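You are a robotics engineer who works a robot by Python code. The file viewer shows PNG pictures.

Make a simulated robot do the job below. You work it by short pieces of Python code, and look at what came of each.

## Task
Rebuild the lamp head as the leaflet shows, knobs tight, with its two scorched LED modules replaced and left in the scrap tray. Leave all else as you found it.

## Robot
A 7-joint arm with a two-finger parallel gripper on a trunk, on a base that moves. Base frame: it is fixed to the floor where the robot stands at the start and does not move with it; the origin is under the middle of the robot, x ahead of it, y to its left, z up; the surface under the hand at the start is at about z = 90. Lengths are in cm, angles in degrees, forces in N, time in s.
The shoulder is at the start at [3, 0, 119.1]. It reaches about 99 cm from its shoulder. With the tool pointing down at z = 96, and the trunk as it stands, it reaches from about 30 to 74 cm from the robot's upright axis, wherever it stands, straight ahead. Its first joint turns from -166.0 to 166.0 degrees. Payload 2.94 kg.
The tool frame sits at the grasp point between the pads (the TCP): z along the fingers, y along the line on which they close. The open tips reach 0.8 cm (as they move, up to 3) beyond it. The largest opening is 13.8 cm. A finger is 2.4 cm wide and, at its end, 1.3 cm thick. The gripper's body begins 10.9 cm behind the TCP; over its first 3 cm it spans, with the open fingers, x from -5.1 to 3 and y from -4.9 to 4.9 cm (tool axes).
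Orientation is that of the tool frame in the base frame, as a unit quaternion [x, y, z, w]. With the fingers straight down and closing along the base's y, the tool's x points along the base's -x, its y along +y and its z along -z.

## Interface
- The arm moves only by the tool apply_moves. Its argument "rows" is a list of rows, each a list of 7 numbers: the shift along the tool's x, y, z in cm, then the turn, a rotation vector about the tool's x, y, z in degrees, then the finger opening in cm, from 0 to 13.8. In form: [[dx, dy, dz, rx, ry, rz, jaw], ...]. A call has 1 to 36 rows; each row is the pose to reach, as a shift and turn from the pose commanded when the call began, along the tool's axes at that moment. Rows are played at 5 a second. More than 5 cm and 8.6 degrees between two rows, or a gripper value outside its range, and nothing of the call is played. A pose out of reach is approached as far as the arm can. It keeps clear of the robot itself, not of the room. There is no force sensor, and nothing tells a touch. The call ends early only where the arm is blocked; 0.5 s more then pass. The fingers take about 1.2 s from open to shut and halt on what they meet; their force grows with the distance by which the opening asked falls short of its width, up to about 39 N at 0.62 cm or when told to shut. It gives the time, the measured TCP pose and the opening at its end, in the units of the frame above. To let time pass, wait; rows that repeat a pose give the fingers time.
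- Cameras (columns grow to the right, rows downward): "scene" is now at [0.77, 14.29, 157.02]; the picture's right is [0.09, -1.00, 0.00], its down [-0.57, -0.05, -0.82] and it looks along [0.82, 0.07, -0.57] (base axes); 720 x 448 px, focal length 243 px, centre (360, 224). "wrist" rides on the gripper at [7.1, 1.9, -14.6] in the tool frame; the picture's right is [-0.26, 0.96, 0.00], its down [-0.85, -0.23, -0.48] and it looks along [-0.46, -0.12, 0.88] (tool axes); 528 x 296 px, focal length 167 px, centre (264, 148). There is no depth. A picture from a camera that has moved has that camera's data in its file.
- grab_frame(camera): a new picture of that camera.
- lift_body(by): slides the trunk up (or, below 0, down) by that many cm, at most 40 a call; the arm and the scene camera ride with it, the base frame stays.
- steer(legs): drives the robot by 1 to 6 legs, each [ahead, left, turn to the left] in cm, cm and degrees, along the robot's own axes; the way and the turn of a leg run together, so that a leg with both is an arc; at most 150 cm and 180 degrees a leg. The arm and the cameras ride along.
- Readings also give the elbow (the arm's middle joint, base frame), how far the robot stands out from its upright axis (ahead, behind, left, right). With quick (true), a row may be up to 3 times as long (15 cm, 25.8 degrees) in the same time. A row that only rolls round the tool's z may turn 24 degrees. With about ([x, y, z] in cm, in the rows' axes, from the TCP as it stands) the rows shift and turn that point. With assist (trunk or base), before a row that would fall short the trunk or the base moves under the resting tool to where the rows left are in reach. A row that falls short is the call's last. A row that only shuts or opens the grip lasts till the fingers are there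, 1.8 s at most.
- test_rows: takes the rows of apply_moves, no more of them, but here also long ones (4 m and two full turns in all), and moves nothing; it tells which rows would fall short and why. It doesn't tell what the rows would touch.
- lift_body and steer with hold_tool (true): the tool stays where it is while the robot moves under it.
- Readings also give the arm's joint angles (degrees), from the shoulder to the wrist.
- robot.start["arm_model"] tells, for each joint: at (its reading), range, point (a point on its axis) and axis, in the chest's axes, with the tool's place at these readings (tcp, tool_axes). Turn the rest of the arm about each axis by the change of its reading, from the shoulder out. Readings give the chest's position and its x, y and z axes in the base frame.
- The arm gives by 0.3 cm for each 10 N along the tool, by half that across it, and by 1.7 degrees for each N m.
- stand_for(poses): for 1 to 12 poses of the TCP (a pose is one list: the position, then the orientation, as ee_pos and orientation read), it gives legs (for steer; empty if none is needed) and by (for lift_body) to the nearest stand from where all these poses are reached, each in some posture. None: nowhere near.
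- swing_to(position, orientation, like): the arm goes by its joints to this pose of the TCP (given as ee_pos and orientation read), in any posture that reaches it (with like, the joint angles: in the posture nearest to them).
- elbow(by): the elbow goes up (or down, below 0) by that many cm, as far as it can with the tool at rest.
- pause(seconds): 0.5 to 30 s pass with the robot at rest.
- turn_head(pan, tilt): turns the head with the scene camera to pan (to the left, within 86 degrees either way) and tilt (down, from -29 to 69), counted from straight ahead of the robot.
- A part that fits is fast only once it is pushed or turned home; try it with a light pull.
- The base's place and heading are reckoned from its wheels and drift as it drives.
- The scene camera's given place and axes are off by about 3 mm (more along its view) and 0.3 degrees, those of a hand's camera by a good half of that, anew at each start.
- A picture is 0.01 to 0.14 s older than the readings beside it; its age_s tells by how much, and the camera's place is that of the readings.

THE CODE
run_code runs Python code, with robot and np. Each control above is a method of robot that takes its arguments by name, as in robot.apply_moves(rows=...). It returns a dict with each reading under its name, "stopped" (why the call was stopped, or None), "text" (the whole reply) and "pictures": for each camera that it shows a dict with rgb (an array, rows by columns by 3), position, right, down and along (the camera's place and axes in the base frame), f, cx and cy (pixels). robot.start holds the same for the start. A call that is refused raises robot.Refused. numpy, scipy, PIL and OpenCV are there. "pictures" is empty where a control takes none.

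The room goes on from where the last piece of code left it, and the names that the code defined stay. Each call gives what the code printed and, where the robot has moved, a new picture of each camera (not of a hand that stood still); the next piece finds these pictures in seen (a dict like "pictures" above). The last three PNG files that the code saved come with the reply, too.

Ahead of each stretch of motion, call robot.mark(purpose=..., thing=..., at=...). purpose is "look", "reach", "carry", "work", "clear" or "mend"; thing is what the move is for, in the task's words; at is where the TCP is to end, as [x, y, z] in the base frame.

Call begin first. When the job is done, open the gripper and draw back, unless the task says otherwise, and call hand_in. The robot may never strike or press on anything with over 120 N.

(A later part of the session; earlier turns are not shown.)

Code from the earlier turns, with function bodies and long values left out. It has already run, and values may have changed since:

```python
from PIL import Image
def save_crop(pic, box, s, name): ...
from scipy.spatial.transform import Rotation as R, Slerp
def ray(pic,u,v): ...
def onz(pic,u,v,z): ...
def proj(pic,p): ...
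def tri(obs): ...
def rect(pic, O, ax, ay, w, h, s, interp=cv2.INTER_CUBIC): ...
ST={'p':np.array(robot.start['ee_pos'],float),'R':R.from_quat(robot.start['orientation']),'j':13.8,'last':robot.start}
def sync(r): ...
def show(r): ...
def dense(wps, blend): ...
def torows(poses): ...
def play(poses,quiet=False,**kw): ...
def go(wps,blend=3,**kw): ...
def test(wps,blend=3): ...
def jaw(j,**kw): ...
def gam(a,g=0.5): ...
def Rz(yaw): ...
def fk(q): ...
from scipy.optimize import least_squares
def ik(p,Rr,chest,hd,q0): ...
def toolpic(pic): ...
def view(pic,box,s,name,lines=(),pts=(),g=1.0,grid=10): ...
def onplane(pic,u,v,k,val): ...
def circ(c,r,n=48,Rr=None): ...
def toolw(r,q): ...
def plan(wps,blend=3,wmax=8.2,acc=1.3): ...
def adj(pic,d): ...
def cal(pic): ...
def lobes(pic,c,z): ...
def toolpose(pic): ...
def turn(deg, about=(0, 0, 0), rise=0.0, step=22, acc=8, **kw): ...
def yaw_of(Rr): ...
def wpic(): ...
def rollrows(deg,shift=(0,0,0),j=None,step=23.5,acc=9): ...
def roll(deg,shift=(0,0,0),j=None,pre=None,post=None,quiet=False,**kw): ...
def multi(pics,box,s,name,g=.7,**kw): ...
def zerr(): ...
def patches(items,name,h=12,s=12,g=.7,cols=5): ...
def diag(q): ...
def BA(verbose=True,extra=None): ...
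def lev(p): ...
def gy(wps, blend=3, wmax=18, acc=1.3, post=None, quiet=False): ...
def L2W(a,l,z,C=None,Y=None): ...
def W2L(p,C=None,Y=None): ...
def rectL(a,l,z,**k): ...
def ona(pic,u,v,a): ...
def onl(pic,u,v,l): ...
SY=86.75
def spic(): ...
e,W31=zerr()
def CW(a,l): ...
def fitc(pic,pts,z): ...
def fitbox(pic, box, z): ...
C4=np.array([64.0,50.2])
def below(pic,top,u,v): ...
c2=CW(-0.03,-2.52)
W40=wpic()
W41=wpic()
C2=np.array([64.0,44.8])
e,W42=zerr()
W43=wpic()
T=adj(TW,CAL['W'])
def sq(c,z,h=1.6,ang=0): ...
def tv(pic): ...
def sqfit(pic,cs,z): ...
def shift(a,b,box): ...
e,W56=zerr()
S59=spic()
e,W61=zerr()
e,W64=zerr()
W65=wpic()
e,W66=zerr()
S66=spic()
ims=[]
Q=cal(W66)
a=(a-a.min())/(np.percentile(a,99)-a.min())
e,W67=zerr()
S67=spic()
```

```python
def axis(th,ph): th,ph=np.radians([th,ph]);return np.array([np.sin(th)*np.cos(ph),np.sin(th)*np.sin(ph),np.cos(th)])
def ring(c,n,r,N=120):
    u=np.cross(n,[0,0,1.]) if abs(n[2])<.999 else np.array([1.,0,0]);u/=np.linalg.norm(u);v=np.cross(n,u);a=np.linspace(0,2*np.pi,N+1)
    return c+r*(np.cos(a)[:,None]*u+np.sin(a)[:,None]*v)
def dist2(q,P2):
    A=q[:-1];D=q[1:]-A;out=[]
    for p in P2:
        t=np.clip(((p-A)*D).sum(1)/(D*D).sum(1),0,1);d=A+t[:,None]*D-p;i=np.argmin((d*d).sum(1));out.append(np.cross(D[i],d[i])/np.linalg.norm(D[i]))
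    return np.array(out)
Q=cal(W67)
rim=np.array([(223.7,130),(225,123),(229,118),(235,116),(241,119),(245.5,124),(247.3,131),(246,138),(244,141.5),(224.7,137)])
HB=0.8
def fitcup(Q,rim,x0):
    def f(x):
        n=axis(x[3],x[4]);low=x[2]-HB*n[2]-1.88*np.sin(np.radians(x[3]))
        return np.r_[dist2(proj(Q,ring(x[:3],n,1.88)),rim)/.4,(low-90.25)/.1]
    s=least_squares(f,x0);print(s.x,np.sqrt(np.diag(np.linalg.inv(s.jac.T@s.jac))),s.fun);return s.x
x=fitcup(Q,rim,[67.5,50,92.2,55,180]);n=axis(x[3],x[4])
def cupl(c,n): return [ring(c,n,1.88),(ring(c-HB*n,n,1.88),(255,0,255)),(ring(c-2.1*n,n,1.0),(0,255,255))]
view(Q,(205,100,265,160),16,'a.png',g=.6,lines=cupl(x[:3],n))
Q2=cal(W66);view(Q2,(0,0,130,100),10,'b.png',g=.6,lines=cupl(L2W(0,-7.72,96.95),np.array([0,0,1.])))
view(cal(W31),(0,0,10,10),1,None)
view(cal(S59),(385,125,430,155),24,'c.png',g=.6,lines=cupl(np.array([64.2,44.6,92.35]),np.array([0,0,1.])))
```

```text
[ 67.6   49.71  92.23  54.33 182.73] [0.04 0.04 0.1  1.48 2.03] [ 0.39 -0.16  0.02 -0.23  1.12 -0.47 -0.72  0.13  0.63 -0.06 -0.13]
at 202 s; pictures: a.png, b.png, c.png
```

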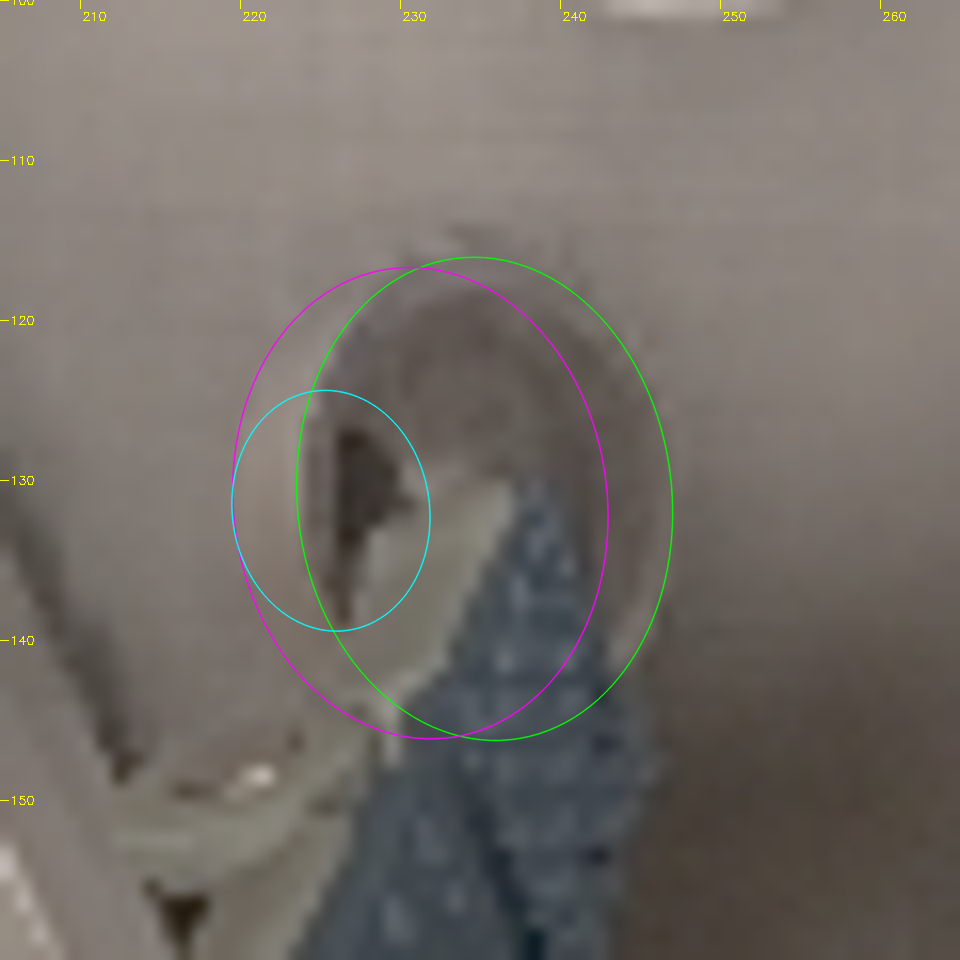

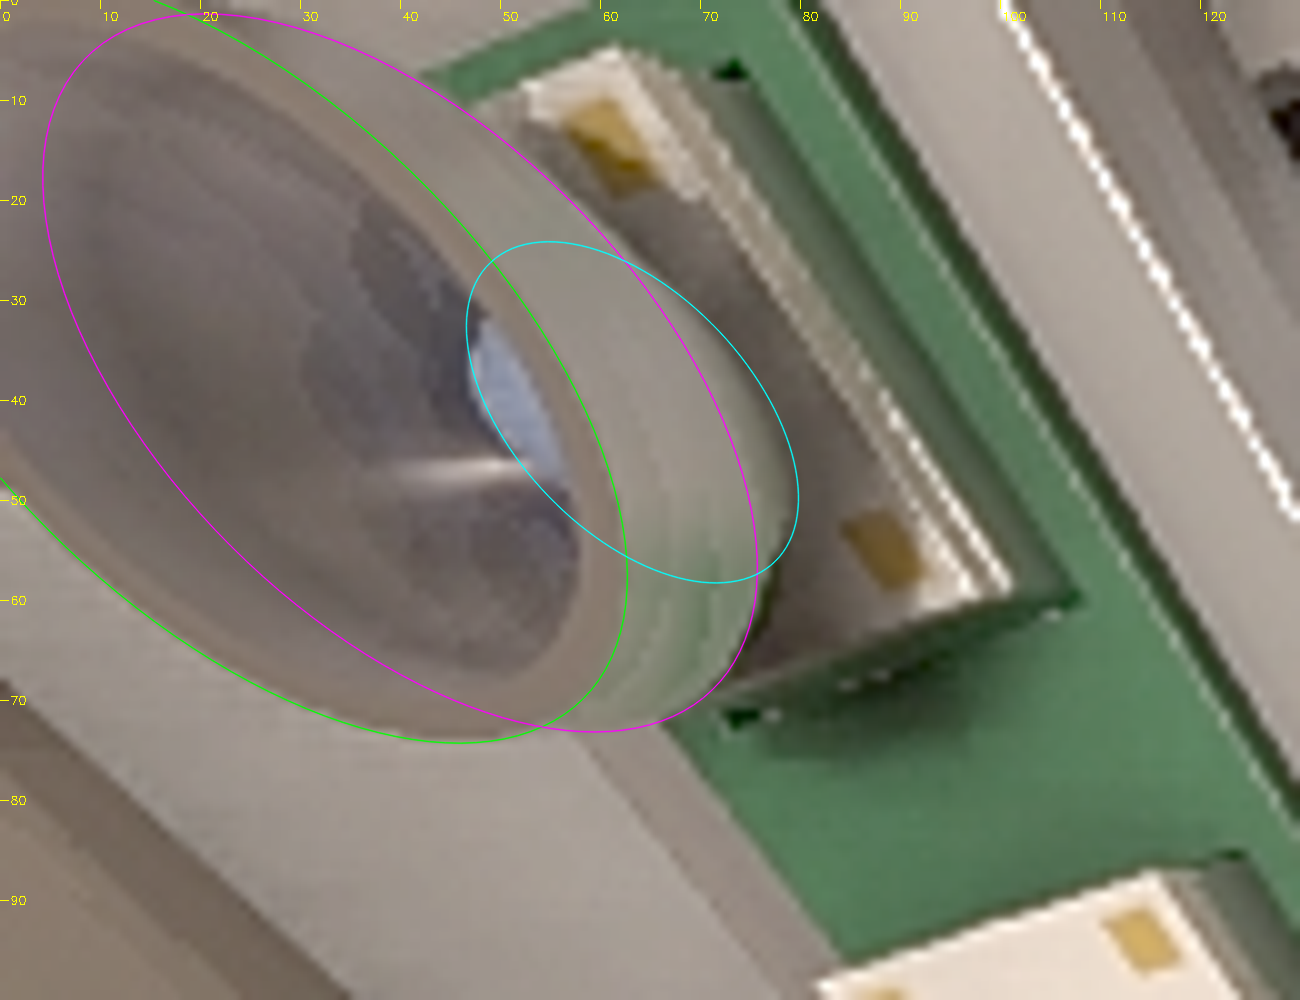

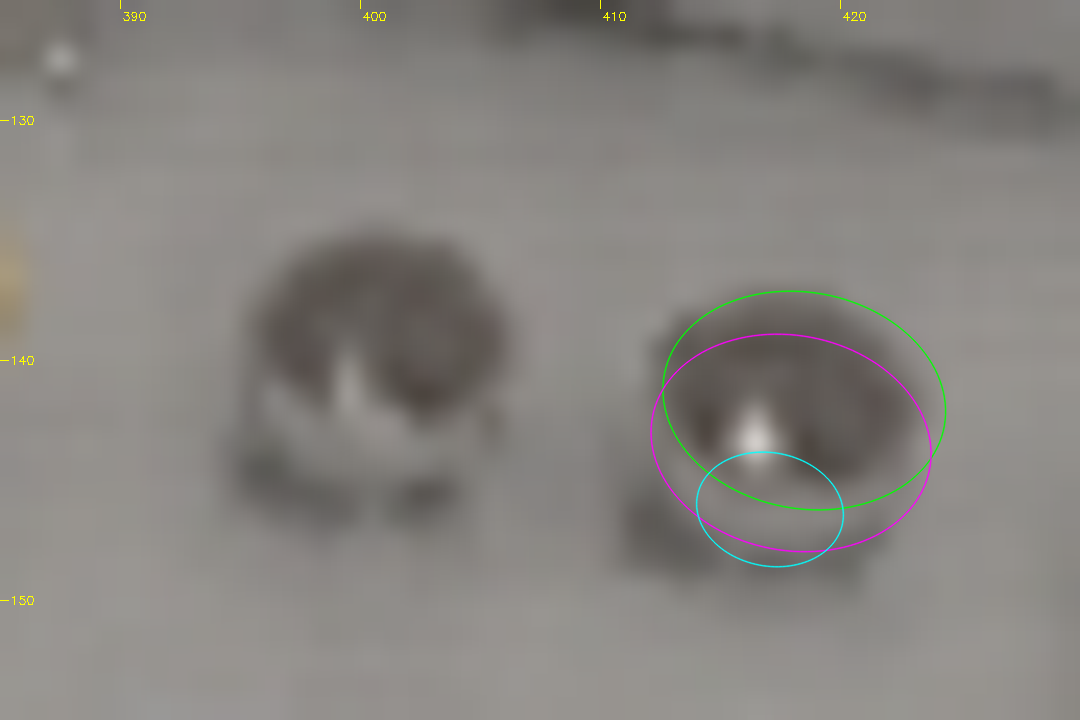

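```python
robot.mark(purpose='reach',thing='second reflector cup',at=[*C2,93.8])
r=gy([([64,48,97.6],SY,5.8,1.5),([*C2,97.0],SY,5.8,1.2)],blend=1.5);e,W68=zerr();S68=spic()
Q=cal(W68)
view(Q,(215,100,300,200),12,'a.png',g=.6,lines=cupl(x[:3],n)+[circ([64.15,44.55,92.35],1.88)])
view(cal(S68),(385,115,430,155),24,'b.png',g=.6,lines=cupl(x[:3],n))
```

```text
t 203.4 pos [64.07, 44.8, 96.78] w 5.78 stop None J [-11.0, 37.8, -15.4, 97.1, 13.3, 46.7, -91.1]
   err pos [ 0.07  0.   -0.22] err rot [ 0.24 -0.25 -0.07]
at 203 s; pictures: scene, wrist, a.png, b.png
```

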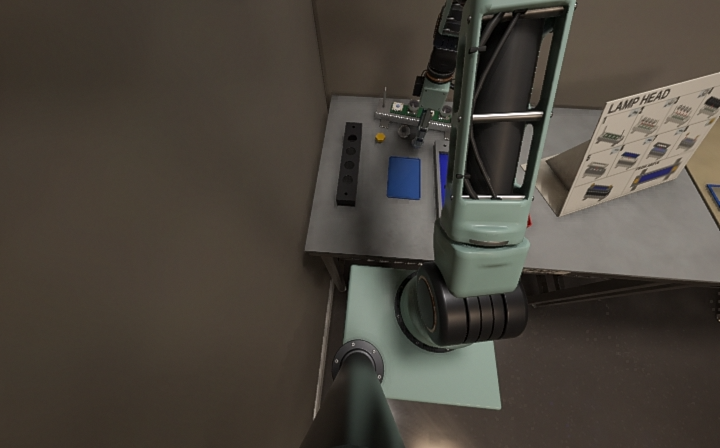

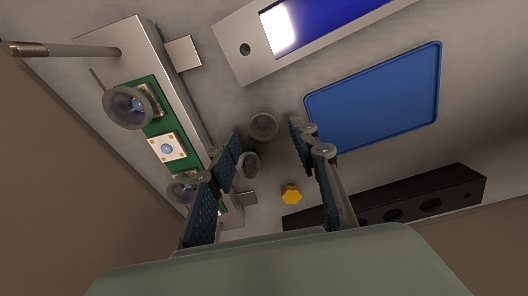

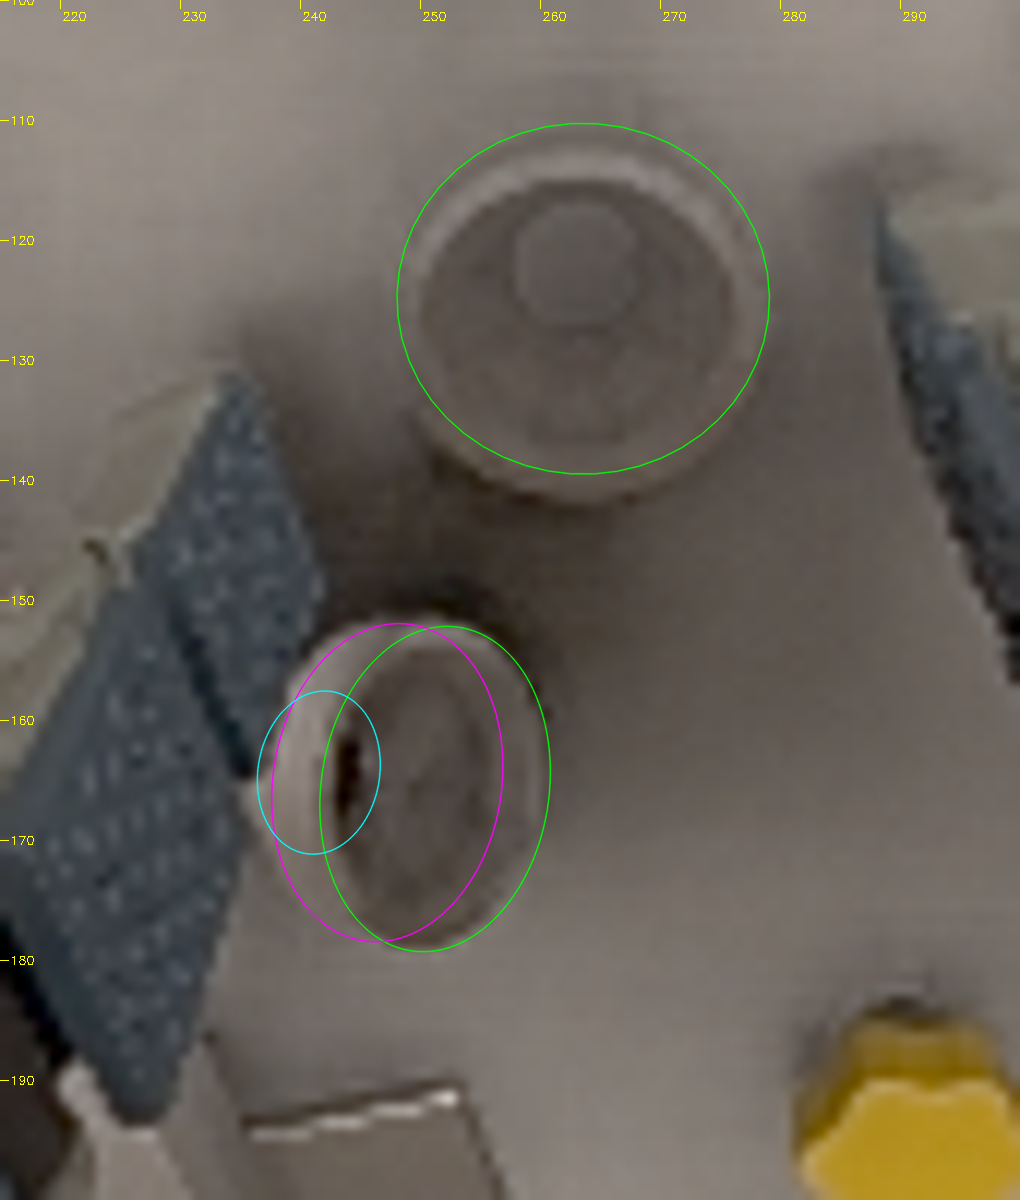

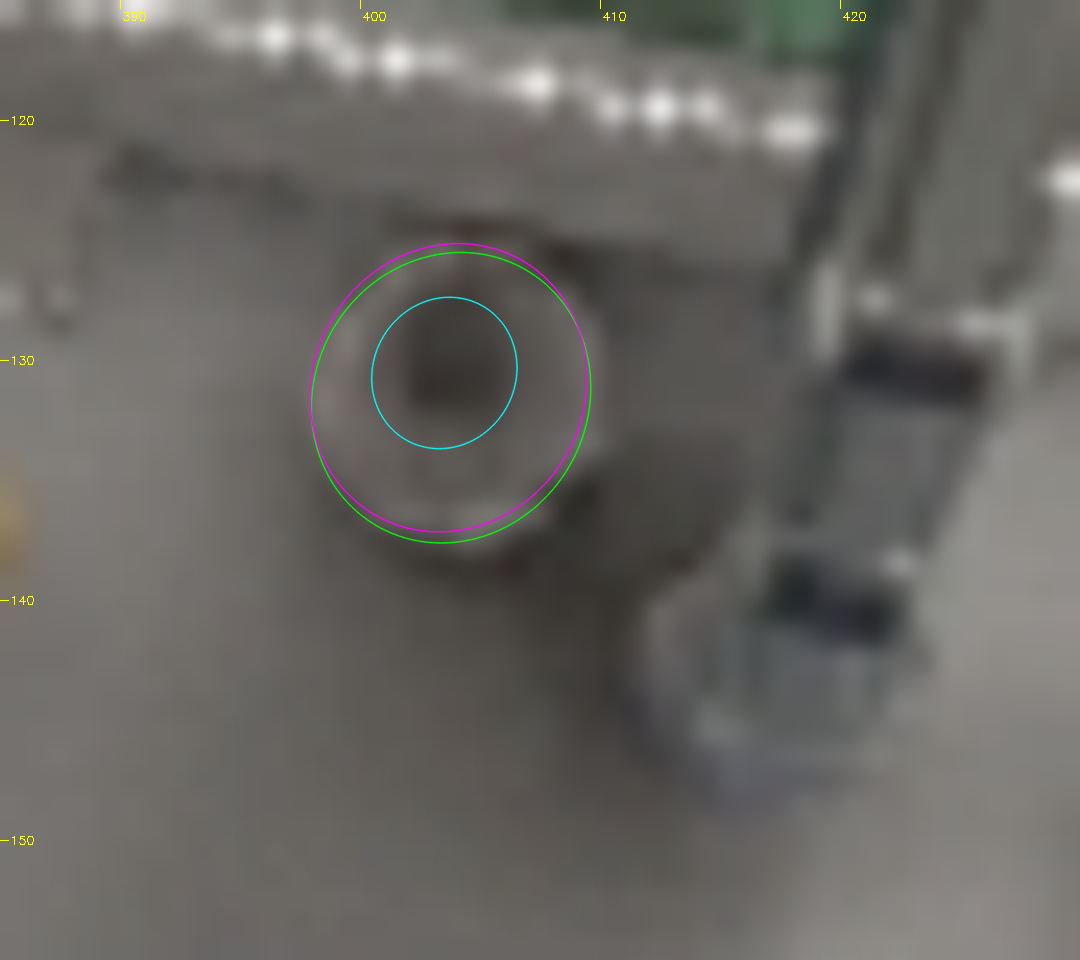

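```python
r=gy([([*C2,93.82],SY,5.8,1.0)],post=3.35);W69=wpic()
multi([W42,W69],(235,100,295,170),10,'a.png',g=.6)
sh=shift(W42,W69,(247,119,281,156));print(sh)
if 3.6<r['width']<3.95:
    robot.mark(purpose='carry',thing='second reflector cup',at=[*c2,98.4])
    r=gy([([*C2,100.5],SY,3.35,1.6),([*c2,102],SY,3.35,2.5),([*c2,99.3],SY,3.35,1.0)],blend=[2.5,1.3]);e,W70=zerr();print(e)
    Image.fromarray(np.concatenate([view(tv(w),(235,100,295,170),12,None,g=.6) for w in (W41,W70)],1)).save('b.png')
```

```text
t 205.6 pos [64.21, 44.79, 93.71] w 3.75 stop None J [-10.1, 41.0, -14.2, 97.4, 13.9, 43.2, -91.5]
   err pos [ 0.21 -0.01 -0.11] err rot [ 0.32 -0.17 -0.15]
[-0.03  0.19  0.97]
t 208.4 pos [74.95, 42.85, 99.23] w 3.75 stop None J [-5.0, 51.2, -14.8, 67.0, 13.1, 63.3, -91.0]
   err pos [ 0.15 -0.01 -0.07] err rot [ 0.32 -0.17 -0.15]
-0.03482366744999865
at 208 s; pictures: scene, wrist, a.png, b.png
```

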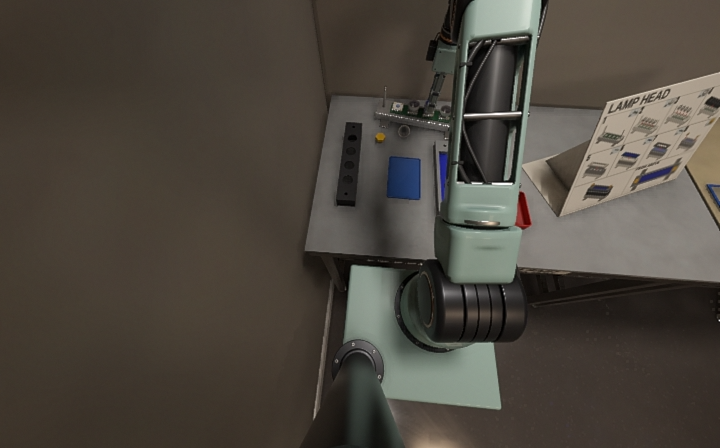

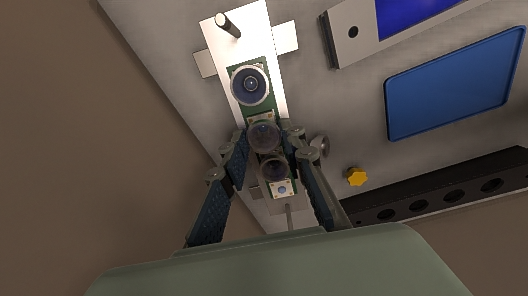

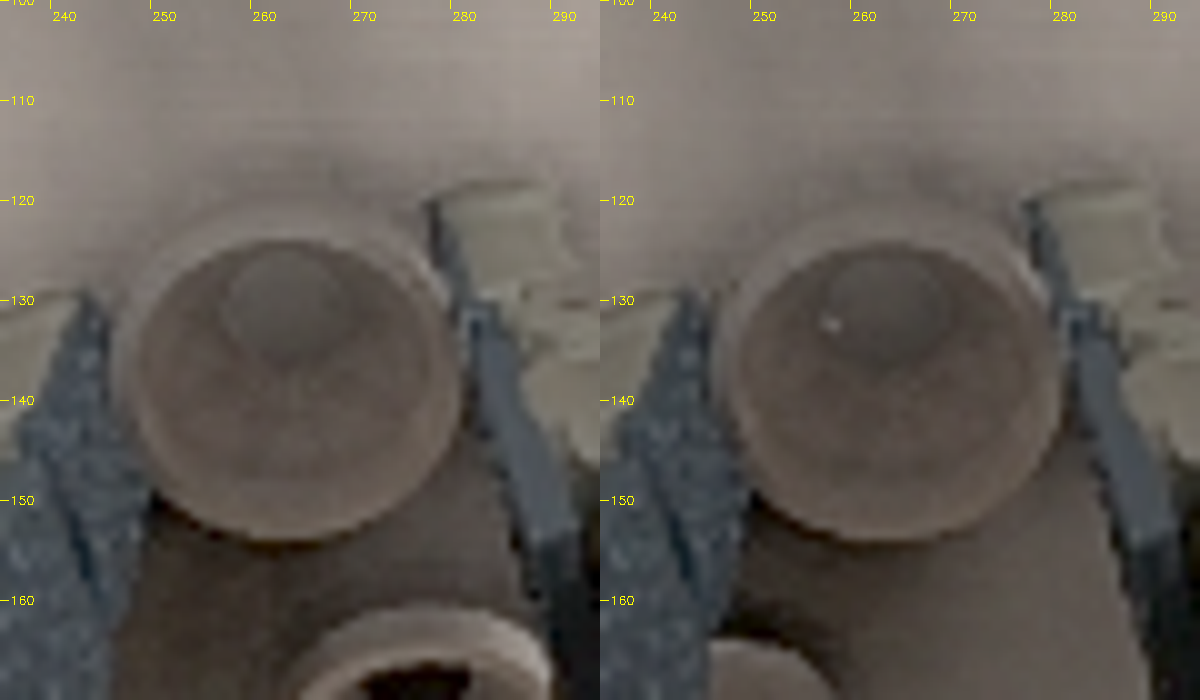

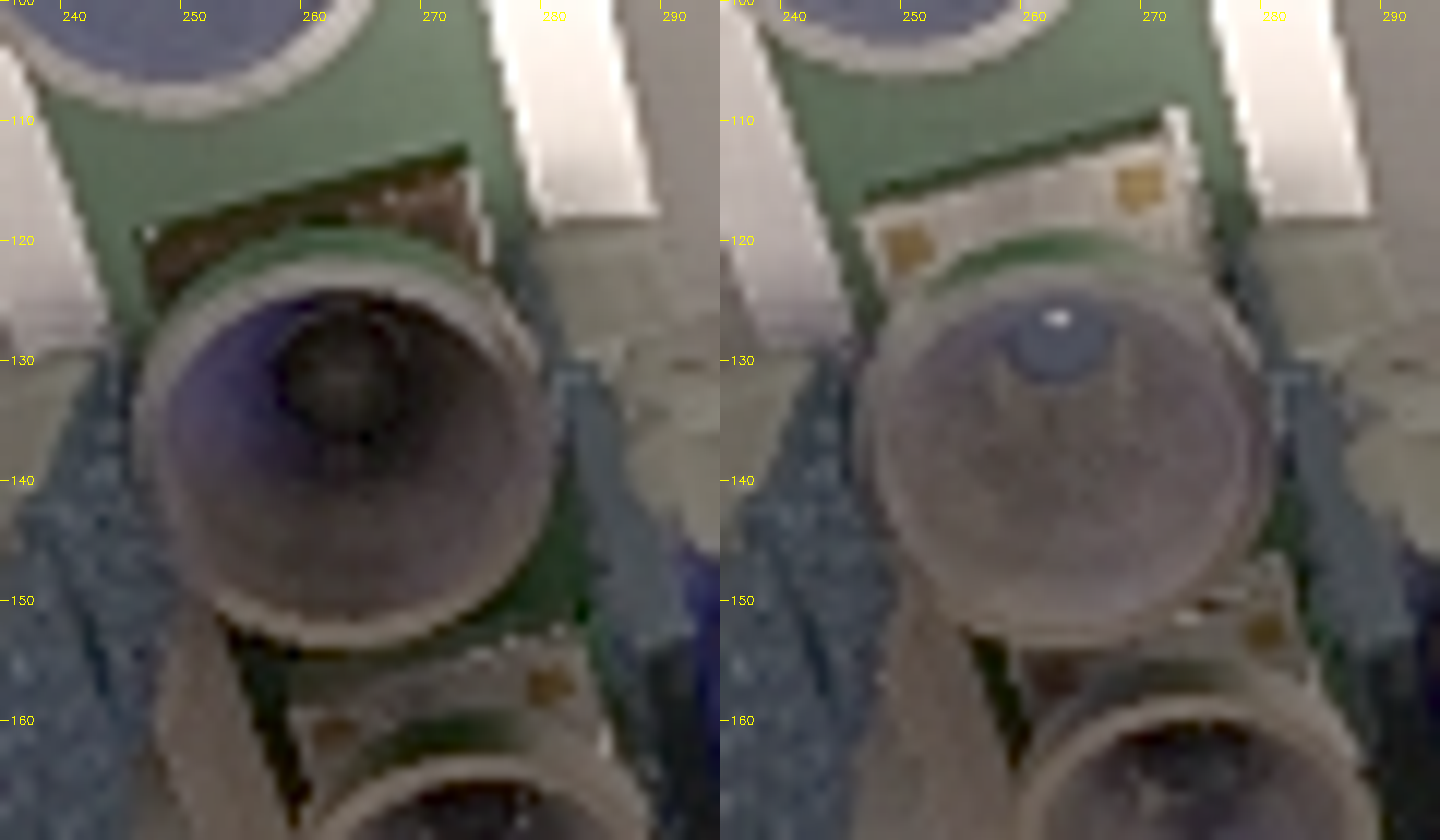

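```python
r=gy([([*c2,98.35],SY,3.35,.3)]);e,W71=zerr();print(e,toolpose(W71)[0],toolpose(W41)[0])
Image.fromarray(np.concatenate([view(tv(w),(235,100,295,170),12,None,g=.6) for w in (W41,W71)],1)).save('b.png')
print([shift(W41,W71,b) for b in [(205,5,232,30),(345,170,375,195),(228,65,268,108)]])
```

```text
t 209.6 pos [74.84, 42.89, 98.32] w 3.75 stop None J [-4.9, 51.7, -14.6, 67.5, 13.1, 62.2, -91.1]
   err pos [ 0.04  0.03 -0.03] err rot [ 0.32 -0.17 -0.15]
-0.04984420079999552 [75.02 42.74 98.28] [74.99 42.74 98.36]
[array([-0.87, -0.98,  1.  ]), array([-0.39, -0.45,  0.99]), array([-0.48, -0.64,  0.99])]
at 210 s; pictures: scene, wrist, b.png
```

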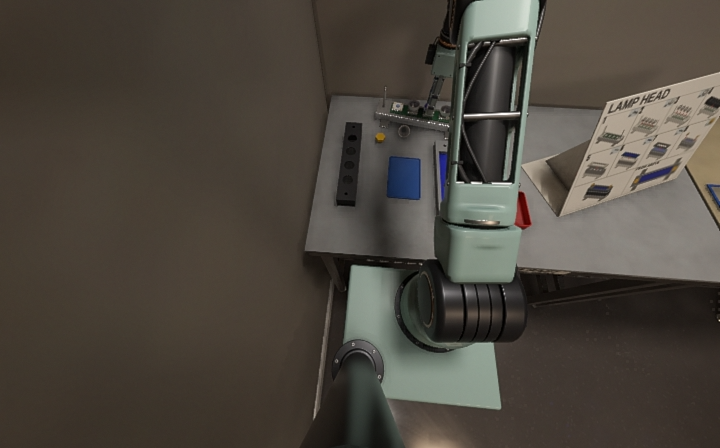

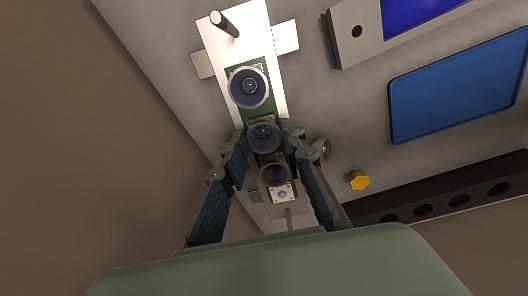

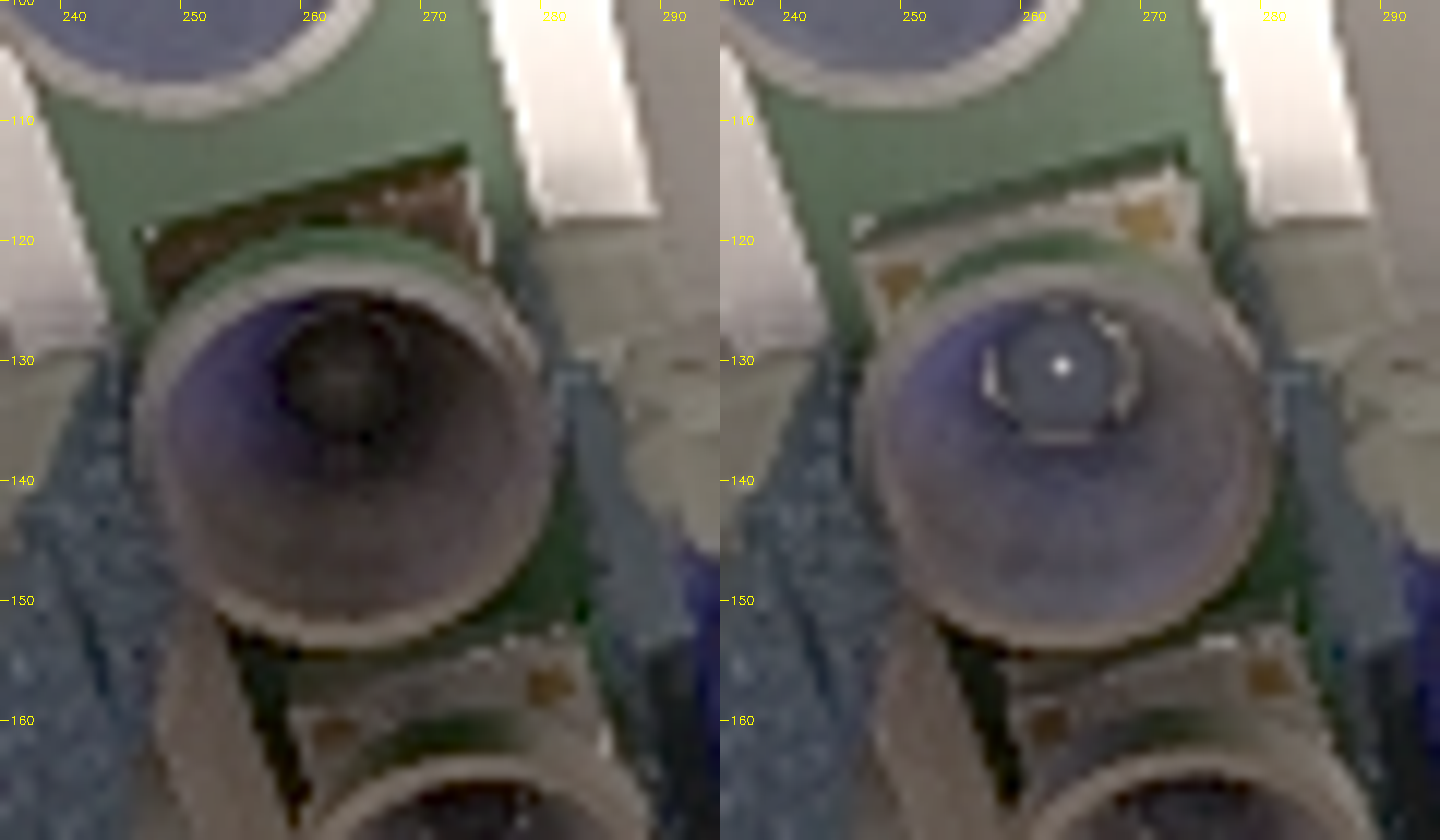

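```python
rim2=np.array([(241.3,166),(243,158.5),(247,153.3),(252,152),(257,154.5),(260.3,160.5),(260.5,168),(257.5,175),(251,179.6),(245,177.5),(242,172)])
x2=fitcup(cal(W68),rim2,x)
xc=(x+x2)/2;n=axis(xc[3],xc[4]);print(xc,n)
zt=-n;yt=np.cross([0,0,1],zt);yt/=np.linalg.norm(yt);xt=np.cross(yt,zt)
Rg=R.from_matrix(np.stack([xt,yt,zt],1));print(Rg.as_matrix())
G=xc[:3]+1.5*n-0.15*xt+np.array([-0.12,0,0.12]);print(G)
Rm=Slerp([0,1],R.concatenate([Rz(SY),Rg]))
wp=[([*c2,102.5],Rz(SY),5.8,1.5),([66,47.5,104],Rm(.55),6.0,3),(G+8*n+[0,0,1],Rg,6.0,2.5),(G+4.5*n,Rg,6.0,1.2)]
test(wp+[(G,Rg,6,1)])
ch=np.array(ST['last']['chest position']);q=np.array(ST['last']['joint angles'])
for p_,R_,j_ in plan([(np.array(a,float),b,c,d) for a,b,c,d in wp])[::2]:
    q,e=ik(p_,R_,ch,6.05,q);print(p_,q,round(e,2),(p_+R_.apply([9.3,2,-14.6])))
```

```text
[ 67.62  49.66  92.28  54.88 185.51] [0.04 0.07 0.1  1.51 1.88] [ 0.42  0.05 -0.69 -0.31 -0.04 -0.27 -0.13  0.3  -0.69 -0.7   0.15  0.34]
[ 67.61  49.68  92.26  54.61 184.12] [-0.81 -0.06  0.58]
[[-0.58 -0.07  0.81]
 [-0.04  1.    0.06]
 [-0.82  0.   -0.58]]
[66.36 49.6  93.37]
25 rows
every row is in reach
[74.8  42.86 99.29] [ -5.02  51.17 -14.79  66.88  12.85  63.47 -90.89] 0.0 [ 72.28  33.68 113.89]
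[ 74.17  43.19 102.07] [ -5.7   48.23 -15.16  67.65  12.37  65.64 -90.4 ] 0.0 [ 71.64  34.02 116.67]
[ 73.02  43.8  102.74] [ -5.67  42.14 -15.13  78.02  16.97  57.11 -86.67] 0.0 [ 68.07  34.04 116.31]
[ 70.39  45.18 103.25] [ -5.94  32.69 -14.27  95.35  25.49  41.83 -82.44] 0.0 [ 61.69  35.39 114.75]
[ 67.69  46.59 103.64] [ -4.02  24.49  -9.98 111.17  37.73  25.68 -82.19] 0.0 [ 55.62  37.86 112.68]
[ 65.14  47.66 103.06] [   1.75   19.63   -0.81  125.3    84.98   10.46 -116.58] 0.01 [ 50.37  41.   109.46]
[ 62.79  48.35 101.39] [ -32.08   23.65  -33.62  137.09  146.91   26.62 -155.68] 0.0 [ 46.2   44.59 105.18]
[61.04 48.87 99.69] [ -56.47   39.03  -52.7   144.09  164.     43.53 -141.26] 0.0 [ 43.7   48.33 101.3 ]
[60.75 49.13 98.42] [ -69.68   57.53  -63.31  144.88  164.     50.48 -117.31] 0.0 [43.37 49.88 99.29]
[62.17 49.3  96.54] [ -69.23   64.86  -63.11  141.79  164.     52.43 -111.22] 0.0 [44.78 50.05 97.41]
at 210 s; pictures: scene, wrist
```

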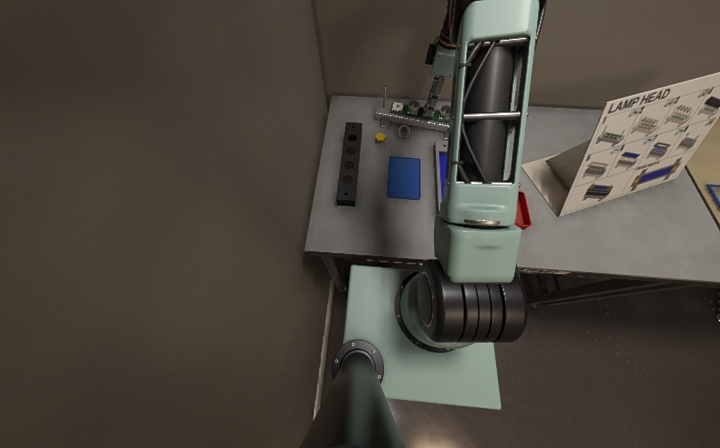

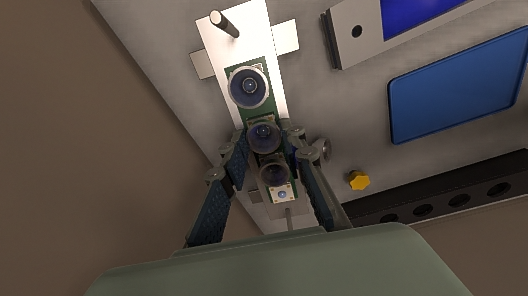

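```python
Hh=R.from_euler('z',6.05,degrees=True)
def fkw(q):
    a,b,pts=fk(q);return ch+Hh.apply(a),Hh*R.from_matrix(b),[ch+Hh.apply(p_) for p_ in pts]
q0,_=ik(np.array([*c2,103]),Rz(SY),ch,6.05,np.array(ST['last']['joint angles']))
PG=G+5.0*n+[0,0,0.5]
q1,e=ik(PG,Rg,ch,6.05,np.array([-10,25,0,135,0,-45,0.]));print(q0,q1,e)
qg,e=ik(G,Rg,ch,6.05,q1);print(qg,e)
def sweep(q0,q1):
    for t in np.linspace(0,1,11):
        p_,R_,pts=fkw(q0+(q1-q0)*t)
        tips=p_+R_.apply([[sx*1.2,sy*4.3,2.6] for sx in(-1,1) for sy in (-1,1)])
        print(round(t,1),p_,'tip z',round(tips[:,2].min(),1),'tip x',round(tips[:,0].max(),1),'cam',p_+R_.apply([9.3,2,-14.6]),'elbow',pts[3],'wrist',pts[5])
sweep(q0,q1)
```

```text
[ -5.11  48.77 -15.21  65.01  12.32  67.7  -90.49] [-12.08  33.88  -1.86 141.64  12.48 -50.     0.06] 0.0003020151921253082
[-10.75  41.88  -2.05 133.11  10.91 -49.41   0.49] 0.0001106140643914168
0.0 [ 74.8   42.86 103.  ] tip z 100.4 tip x 79.2 cam [ 72.28  33.68 117.6 ] elbow [ 41.18  44.32 140.4 ] wrist [ 74.8   42.85 130.2 ]
0.1 [ 75.48  43.63 100.23] tip z 97.2 tip x 80.2 cam [ 70.18  34.88 114.34] elbow [ 40.56  44.63 141.13] wrist [ 72.88  43.48 127.31]
0.2 [75.7  44.43 97.85] tip z 94.5 tip x 80.6 cam [ 67.81  36.35 111.13] elbow [ 39.93  44.92 141.86] wrist [ 70.54  44.2  124.56]
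0.3 [75.46 45.23 95.9 ] tip z 92.2 tip x 80.3 cam [ 65.24  38.03 108.05] elbow [ 39.27  45.2  142.57] wrist [ 67.79  44.96 122.  ]
0.4 [74.77 46.01 94.42] tip z 90.5 tip x 79.6 cam [ 62.53  39.85 105.19] elbow [ 38.59  45.46 143.27] wrist [ 64.67  45.73 119.68]
0.5 [73.64 46.75 93.44] tip z 89.4 tip x 78.2 cam [ 59.71  41.73 102.64] elbow [ 37.89  45.7  143.95] wrist [ 61.2   46.45 117.63]
0.6 [72.09 47.42 92.99] tip z 89.0 tip x 76.4 cam [ 56.84  43.61 100.5 ] elbow [ 37.17  45.91 144.62] wrist [ 57.42  47.07 115.9 ]
0.7 [70.15 48.03 93.09] tip z 89.2 tip x 74.1 cam [53.92 45.44 98.86] elbow [ 36.43  46.11 145.28] wrist [ 53.38  47.54 114.5 ]
0.8 [67.85 48.55 93.75] tip z 90.2 tip x 71.5 cam [50.96 47.15 97.79] elbow [ 35.67  46.28 145.91] wrist [ 49.12  47.83 113.45]
0.9 [65.22 48.98 94.97] tip z 91.9 tip x 68.6 cam [47.96 48.7  97.37] elbow [ 34.9   46.43 146.53] wrist [ 44.7   47.9  112.79]
1.0 [62.29 49.31 96.76] tip z 94.3 tip x 65.4 cam [44.9  50.06 97.64] elbow [ 34.11  46.56 147.14] wrist [ 40.17  47.71 112.52]
at 210 s; pictures: none, as the robot has not moved
```

```python
A_=np.array([63.5,47.5,105.0]);RA=Rz(45)
qA,_=ik(A_,RA,ch,6.05,np.array([-15,30,-22,100,18,55,-60.]))
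B_=np.array([61.0,49.2,104.0])
qB,e=ik(B_,Rg,ch,6.05,np.array([-10,25,0,135,0,-45,0.]));print(qA,qB,e)
sweep(qA,qB)
print()
Rt=lambda tilt,yaw: R.from_euler('z',4,degrees=True)*R.from_euler('y',-tilt,degrees=True)*Rz(yaw-4)
A_=np.array([64.5,48,104.0]);RA=Rt(20,35)
qA,_=ik(A_,RA,ch,6.05,np.array([-15,30,-22,100,18,55,-60.]));print(qA)
B_=np.array([61.5,49.2,102.0])
qB,e=ik(B_,Rg,ch,6.05,np.array([-10,25,0,135,0,-45,0.]));print(qB,e)
sweep(qA,qB)
```

```text
[-21.04  31.71 -24.87  94.    15.18  57.65 -47.7 ] [-13.54  18.16  -2.86 145.17  16.03 -38.22  -4.52] 0.000529246791563814
0.0 [ 63.5  47.5 105. ] tip z 102.4 tip x 67.4 cam [ 55.51  42.34 119.6 ] elbow [ 32.16  48.07 148.15] wrist [ 63.5  47.5 132.2]
0.1 [ 64.21  47.76 103.29] tip z 100.4 tip x 68.2 cam [ 54.54  43.05 117.  ] elbow [ 31.64  47.63 148.62] wrist [ 61.7   47.42 130.37]
0.2 [ 64.73  48.04 101.93] tip z 98.8 tip x 68.7 cam [ 53.52  43.85 114.59] elbow [ 31.09  47.2  149.09] wrist [ 59.72  47.44 128.66]
0.3 [ 65.05  48.32 100.93] tip z 97.6 tip x 68.9 cam [ 52.44  44.7  112.4 ] elbow [ 30.53  46.79 149.54] wrist [ 57.57  47.51 127.06]
0.4 [ 65.16  48.58 100.28] tip z 96.9 tip x 69.0 cam [ 51.33  45.58 110.45] elbow [ 29.94  46.38 149.97] wrist [ 55.26  47.62 125.6 ]
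0.5 [ 65.05  48.81 100.01] tip z 96.6 tip x 68.8 cam [ 50.17  46.46 108.76] elbow [ 29.33  45.99 150.4 ] wrist [ 52.8   47.73 124.27]
0.6 [ 64.72  48.99 100.09] tip z 96.7 tip x 68.3 cam [ 48.96  47.3  107.35] elbow [ 28.7   45.61 150.81] wrist [ 50.22  47.83 123.08]
0.7 [ 64.15  49.13 100.55] tip z 97.3 tip x 67.6 cam [ 47.72  48.09 106.25] elbow [ 28.05  45.24 151.2 ] wrist [ 47.52  47.89 122.03]
0.8 [ 63.34  49.21 101.35] tip z 98.3 tip x 66.7 cam [ 46.42  48.8  105.46] elbow [ 27.39  44.89 151.58] wrist [ 44.72  47.89 121.13]
0.9 [ 62.3   49.23 102.51] tip z 99.7 tip x 65.5 cam [ 45.05  49.43 105.  ] elbow [ 26.7   44.55 151.95] wrist [ 41.83  47.8  120.37]
1.0 [ 61.   49.2 104. ] tip z 101.5 tip x 64.1 cam [ 43.61  49.95 104.87] elbow [ 25.99  44.22 152.3 ] wrist [ 38.88  47.61 119.75]

[-28.07  23.4  -28.44 113.1   19.96  27.26 -41.68]
[-13.05  22.64  -2.66 144.29  14.5  -41.63  -2.76] 0.0003977745647548804
0.0 [ 64.5  48.  104. ] tip z 100.4 tip x 68.6 cam [ 51.3   43.99 114.64] elbow [ 27.34  47.75 151.  ] wrist [ 55.22  47.35 129.56]
0.1 [ 64.73  47.82 102.88] tip z 99.3 tip x 68.8 cam [ 50.74  44.47 112.71] elbow [ 27.5   47.48 150.99] wrist [ 54.    47.4  127.87]
0.2 [ 64.84  47.71 101.97] tip z 98.3 tip x 68.8 cam [ 50.14  44.97 110.91] elbow [ 27.64  47.21 150.99] wrist [ 52.68  47.46 126.29]
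0.3 [ 64.83  47.67 101.25] tip z 97.6 tip x 68.6 cam [ 49.51  45.51 109.26] elbow [ 27.78  46.94 150.99] wrist [ 51.26  47.53 124.82]
0.4 [ 64.7   47.7  100.73] tip z 97.1 tip x 68.4 cam [ 48.85  46.07 107.77] elbow [ 27.9   46.66 150.99] wrist [ 49.76  47.59 123.46]
0.5 [ 64.46  47.79 100.43] tip z 96.9 tip x 68.0 cam [ 48.15  46.66 106.46] elbow [ 28.02  46.38 151.  ] wrist [ 48.18  47.65 122.21]
0.6 [ 64.1   47.96 100.33] tip z 96.9 tip x 67.6 cam [ 47.42  47.27 105.33] elbow [ 28.12  46.1  151.01] wrist [ 46.53  47.69 121.08]
0.7 [ 63.63  48.19 100.44] tip z 97.2 tip x 67.0 cam [ 46.66  47.91 104.4 ] elbow [ 28.21  45.81 151.02] wrist [ 44.81  47.72 120.07]
0.8 [ 63.04  48.48 100.75] tip z 97.7 tip x 66.3 cam [ 45.86  48.58 103.67] elbow [ 28.3   45.53 151.03] wrist [ 43.04  47.71 119.18]
0.9 [ 62.33  48.82 101.27] tip z 98.5 tip x 65.5 cam [ 45.01  49.26 103.16] elbow [ 28.37  45.24 151.05] wrist [ 41.23  47.68 118.41]
1.0 [ 61.5  49.2 102. ] tip z 99.5 tip x 64.6 cam [ 44.11  49.95 102.87] elbow [ 28.43  44.95 151.06] wrist [ 39.38  47.61 117.75]
at 210 s; pictures: none, as the robot has not moved
```

```python
robot.mark(purpose='clear',thing='second reflector cup',at=[*c2,103])
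jaw(5.6,quiet=True);W72=wpic()
A_=np.array([63.5,47.5,105.5]);B_=np.array([61.0,49.2,103.0])
robot.mark(purpose='mend',thing='tipped reflector cup',at=G.tolist())
r=gy([([*c2,103.5],SY,5.8,1.5),(A_,50,6.2,3)],blend=2.0)
qA=np.array(r['joint angles']);qB,e=ik(B_,Rg,ch,6.05,np.array([-10,25,0,135,0,-45,0.]))
zs=[min((fkw(qA+(qB-qA)*t)[0]+fkw(qA+(qB-qA)*t)[1].apply([[sx*1.2,sy*4.4,2.6] for sx in(-1,1) for sy in (-1,1)]))[:,2]) for t in np.linspace(0,1,21)]
print(qA,qB,min(zs))
if min(zs)>95.5:
    r=robot.swing_to(position=B_.tolist(),orientation=Rg.as_quat().tolist(),like=qB.tolist())
    print(r['text']);ST['last']=r;ST['p']=B_.copy();ST['R']=Rg;show(r)
```

```text
t 212.8 pos [63.62, 47.48, 105.43] w 6.11 stop None J [-21.6, 31.3, -25.4, 94.2, 15.2, 57.5, -52.8]
   err pos [ 0.12 -0.02 -0.07] err rot [-0.01 -0.51  0.05]
[-21.6  31.3 -25.4  94.2  15.2  57.5 -52.8] [-13.37  20.22  -2.68 145.18  15.35 -40.2   -3.59] 95.80958222050829
clock: 215.4
ee_pos: [60.98, 49.25, 103.02]
orientation: [-0.033, 0.888, 0.017, 0.459]
width: 6.11
joint angles: [-13.3, 20.1, -2.8, 145.4, 14.9, -40.3, -3.4]
elbow: [27.49, 44.73, 151.91]
trunk travel left (down, up): [-41.1, 4.2]
robot x, y, heading: [9.58, 38.96, 6.1]
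stands out: [55.6, 28.3, 28.3, 28.3]
chest position: [9.31, 39.21, 119.16]
chest axes: [[0.9944, 0.1054, 0.0002], [-0.1054, 0.9944, 0.0001], [-0.0002, -0.0001, 1.0]]
head pan, tilt: [4.9, 66.1]
t 215.4 pos [60.98, 49.25, 103.02] w 6.11 stop None J [-13.3, 20.1, -2.8, 145.4, 14.9, -40.3, -3.4]
   err pos [-0.02  0.05  0.02] err rot [-0.   -0.06  0.13]
at 215 s; pictures: scene, wrist
```

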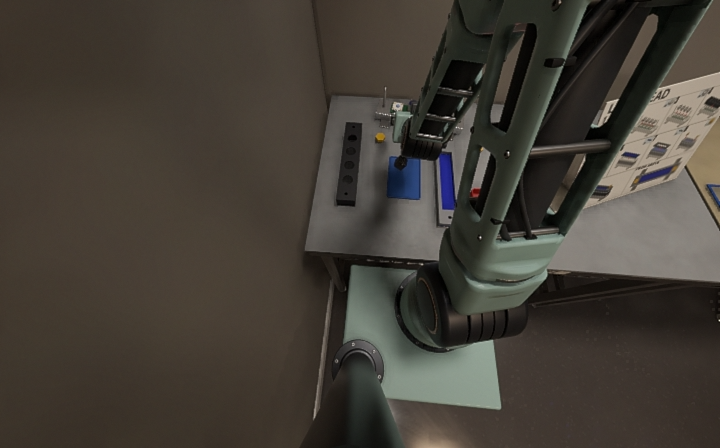

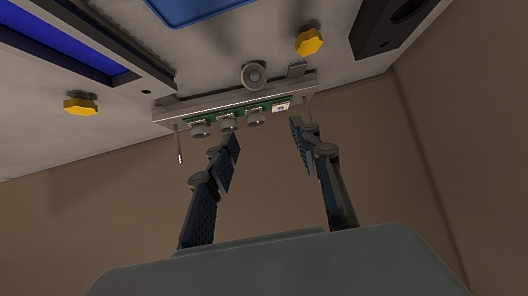

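```python
W73=seen['wrist']
print(robot.test_rows(rows=torows([(G+3.2*n,Rg,6.1),(G,Rg,6.1)]))['text'])
r=go([(G+5.2*n+[0,0,1],Rg,6.1,1.8),(G+3.2*n,Rg,6.1,1.0)],blend=2);e,W74=zerr();print(r['elbow'])
view(cal(W73),(225,45,285,105),14,'a.png',g=.6,lines=cupl(xc[:3],n))
view(cal(W74),(225,90,305,170),14,'b.png',g=.6,lines=cupl(xc[:3],n))
```

```text
every row is in reach
t 217.3 pos [63.64, 49.53, 95.32] w 6.11 stop None J [-11.5, 37.4, -1.9, 138.7, 11.4, -50.6, 0.4]
   err pos [-0.11  0.12  0.1 ] err rot [-0.11 -0.07  0.34]
[35.96, 47.16, 145.61]
at 217 s; pictures: scene, wrist, a.png, b.png
```

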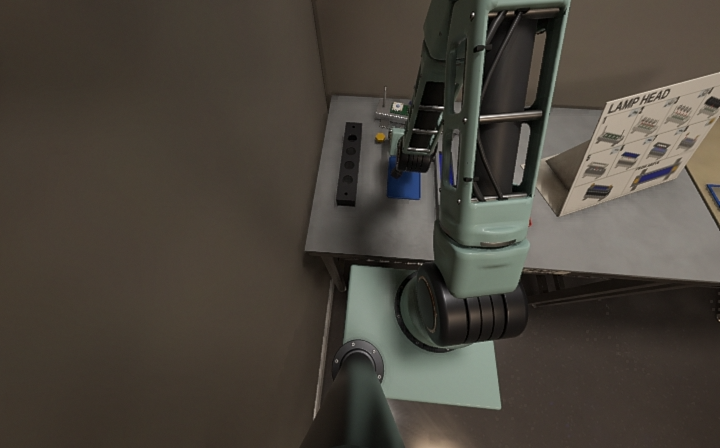

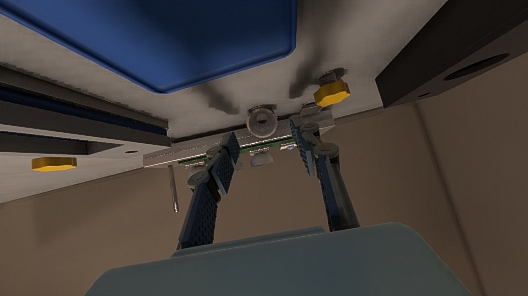

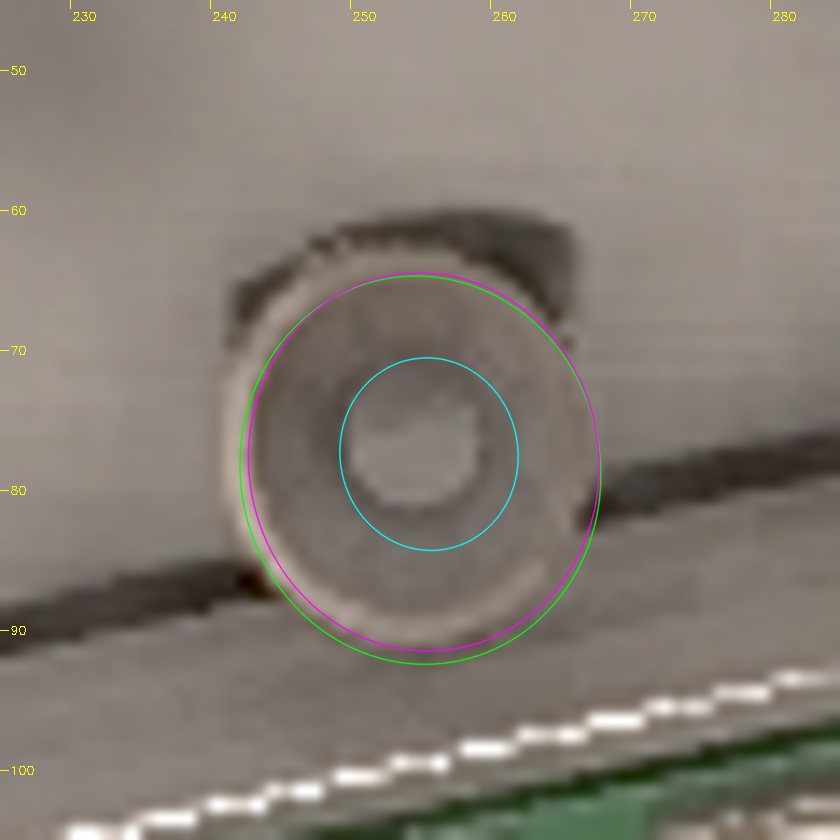

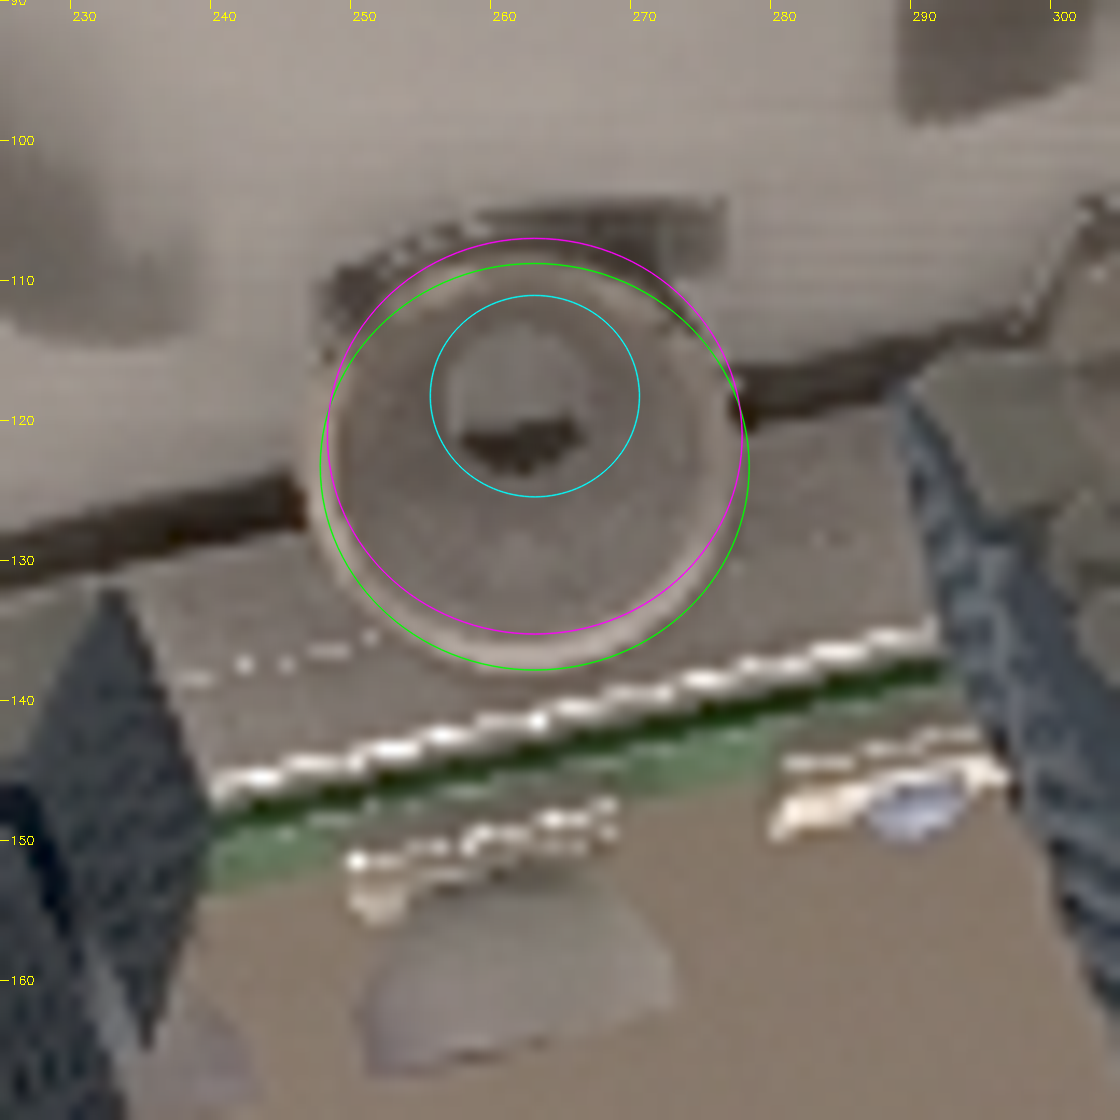

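```python
for zz in (4.5,4.8,5.1): print(fitbox(T,(246.5,108.2,277.5,138),zz))
print('ref cup4',fitbox(T,(246,122.5,281.5,155),1.35),'ref cup2',fitbox(T,(246,120.7,281.3,154.3),1.4))
c_,_,_=fitbox(T,(246.5,108.2,277.5,138),4.8)
G2=ST['p']+Rg.apply([c_[0]-0.25,c_[1]+0.03,3.3]);print(G2,(G2+Rg.apply([1.2,0,2.62]))[2])
r=go([(G2,Rg,6.1,.8)]);W75=wpic()
r=jaw(3.35);W76=wpic()
Image.fromarray(np.concatenate([view(tv(w),(235,100,295,170),9,None,g=.6) for w in (W75,W76,W69)],1)).save('b.png')
```

```text
(array([ 0.54, -0.04,  4.5 ]), np.float64(1.8817300733351436), np.float64(0.10226814227044656))
(array([ 0.44, -0.07,  4.8 ]), np.float64(1.9112383686477072), np.float64(0.10226814154461294))
(array([ 0.33, -0.1 ,  5.1 ]), np.float64(1.940746664589319), np.float64(0.10226814271311468))
ref cup4 (array([-0.1 ,  0.01,  1.35]), np.float64(1.8885562057116085), np.float64(0.11359606682196954)) ref cup2 (array([0.02, 0.03, 1.4 ]), np.float64(1.9067439285580572), np.float64(0.44626608583013194))
[66.33 49.56 93.16] 90.66064441499869
t 218.6 pos [66.41, 49.47, 93.25] w 6.11 stop None J [-10.6, 42.1, -2.1, 133.3, 10.4, -49.8, 0.6]
   err pos [ 0.08 -0.09  0.09] err rot [-0.   -0.06  0.39]
t 219.8 pos [66.38, 49.45, 93.25] w 3.64 stop None J [-10.6, 42.0, -2.1, 133.3, 10.4, -49.7, 0.6]
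   err pos [ 0.05 -0.11  0.09] err rot [-0.   -0.06  0.39]
at 220 s; pictures: scene, wrist, b.png
```

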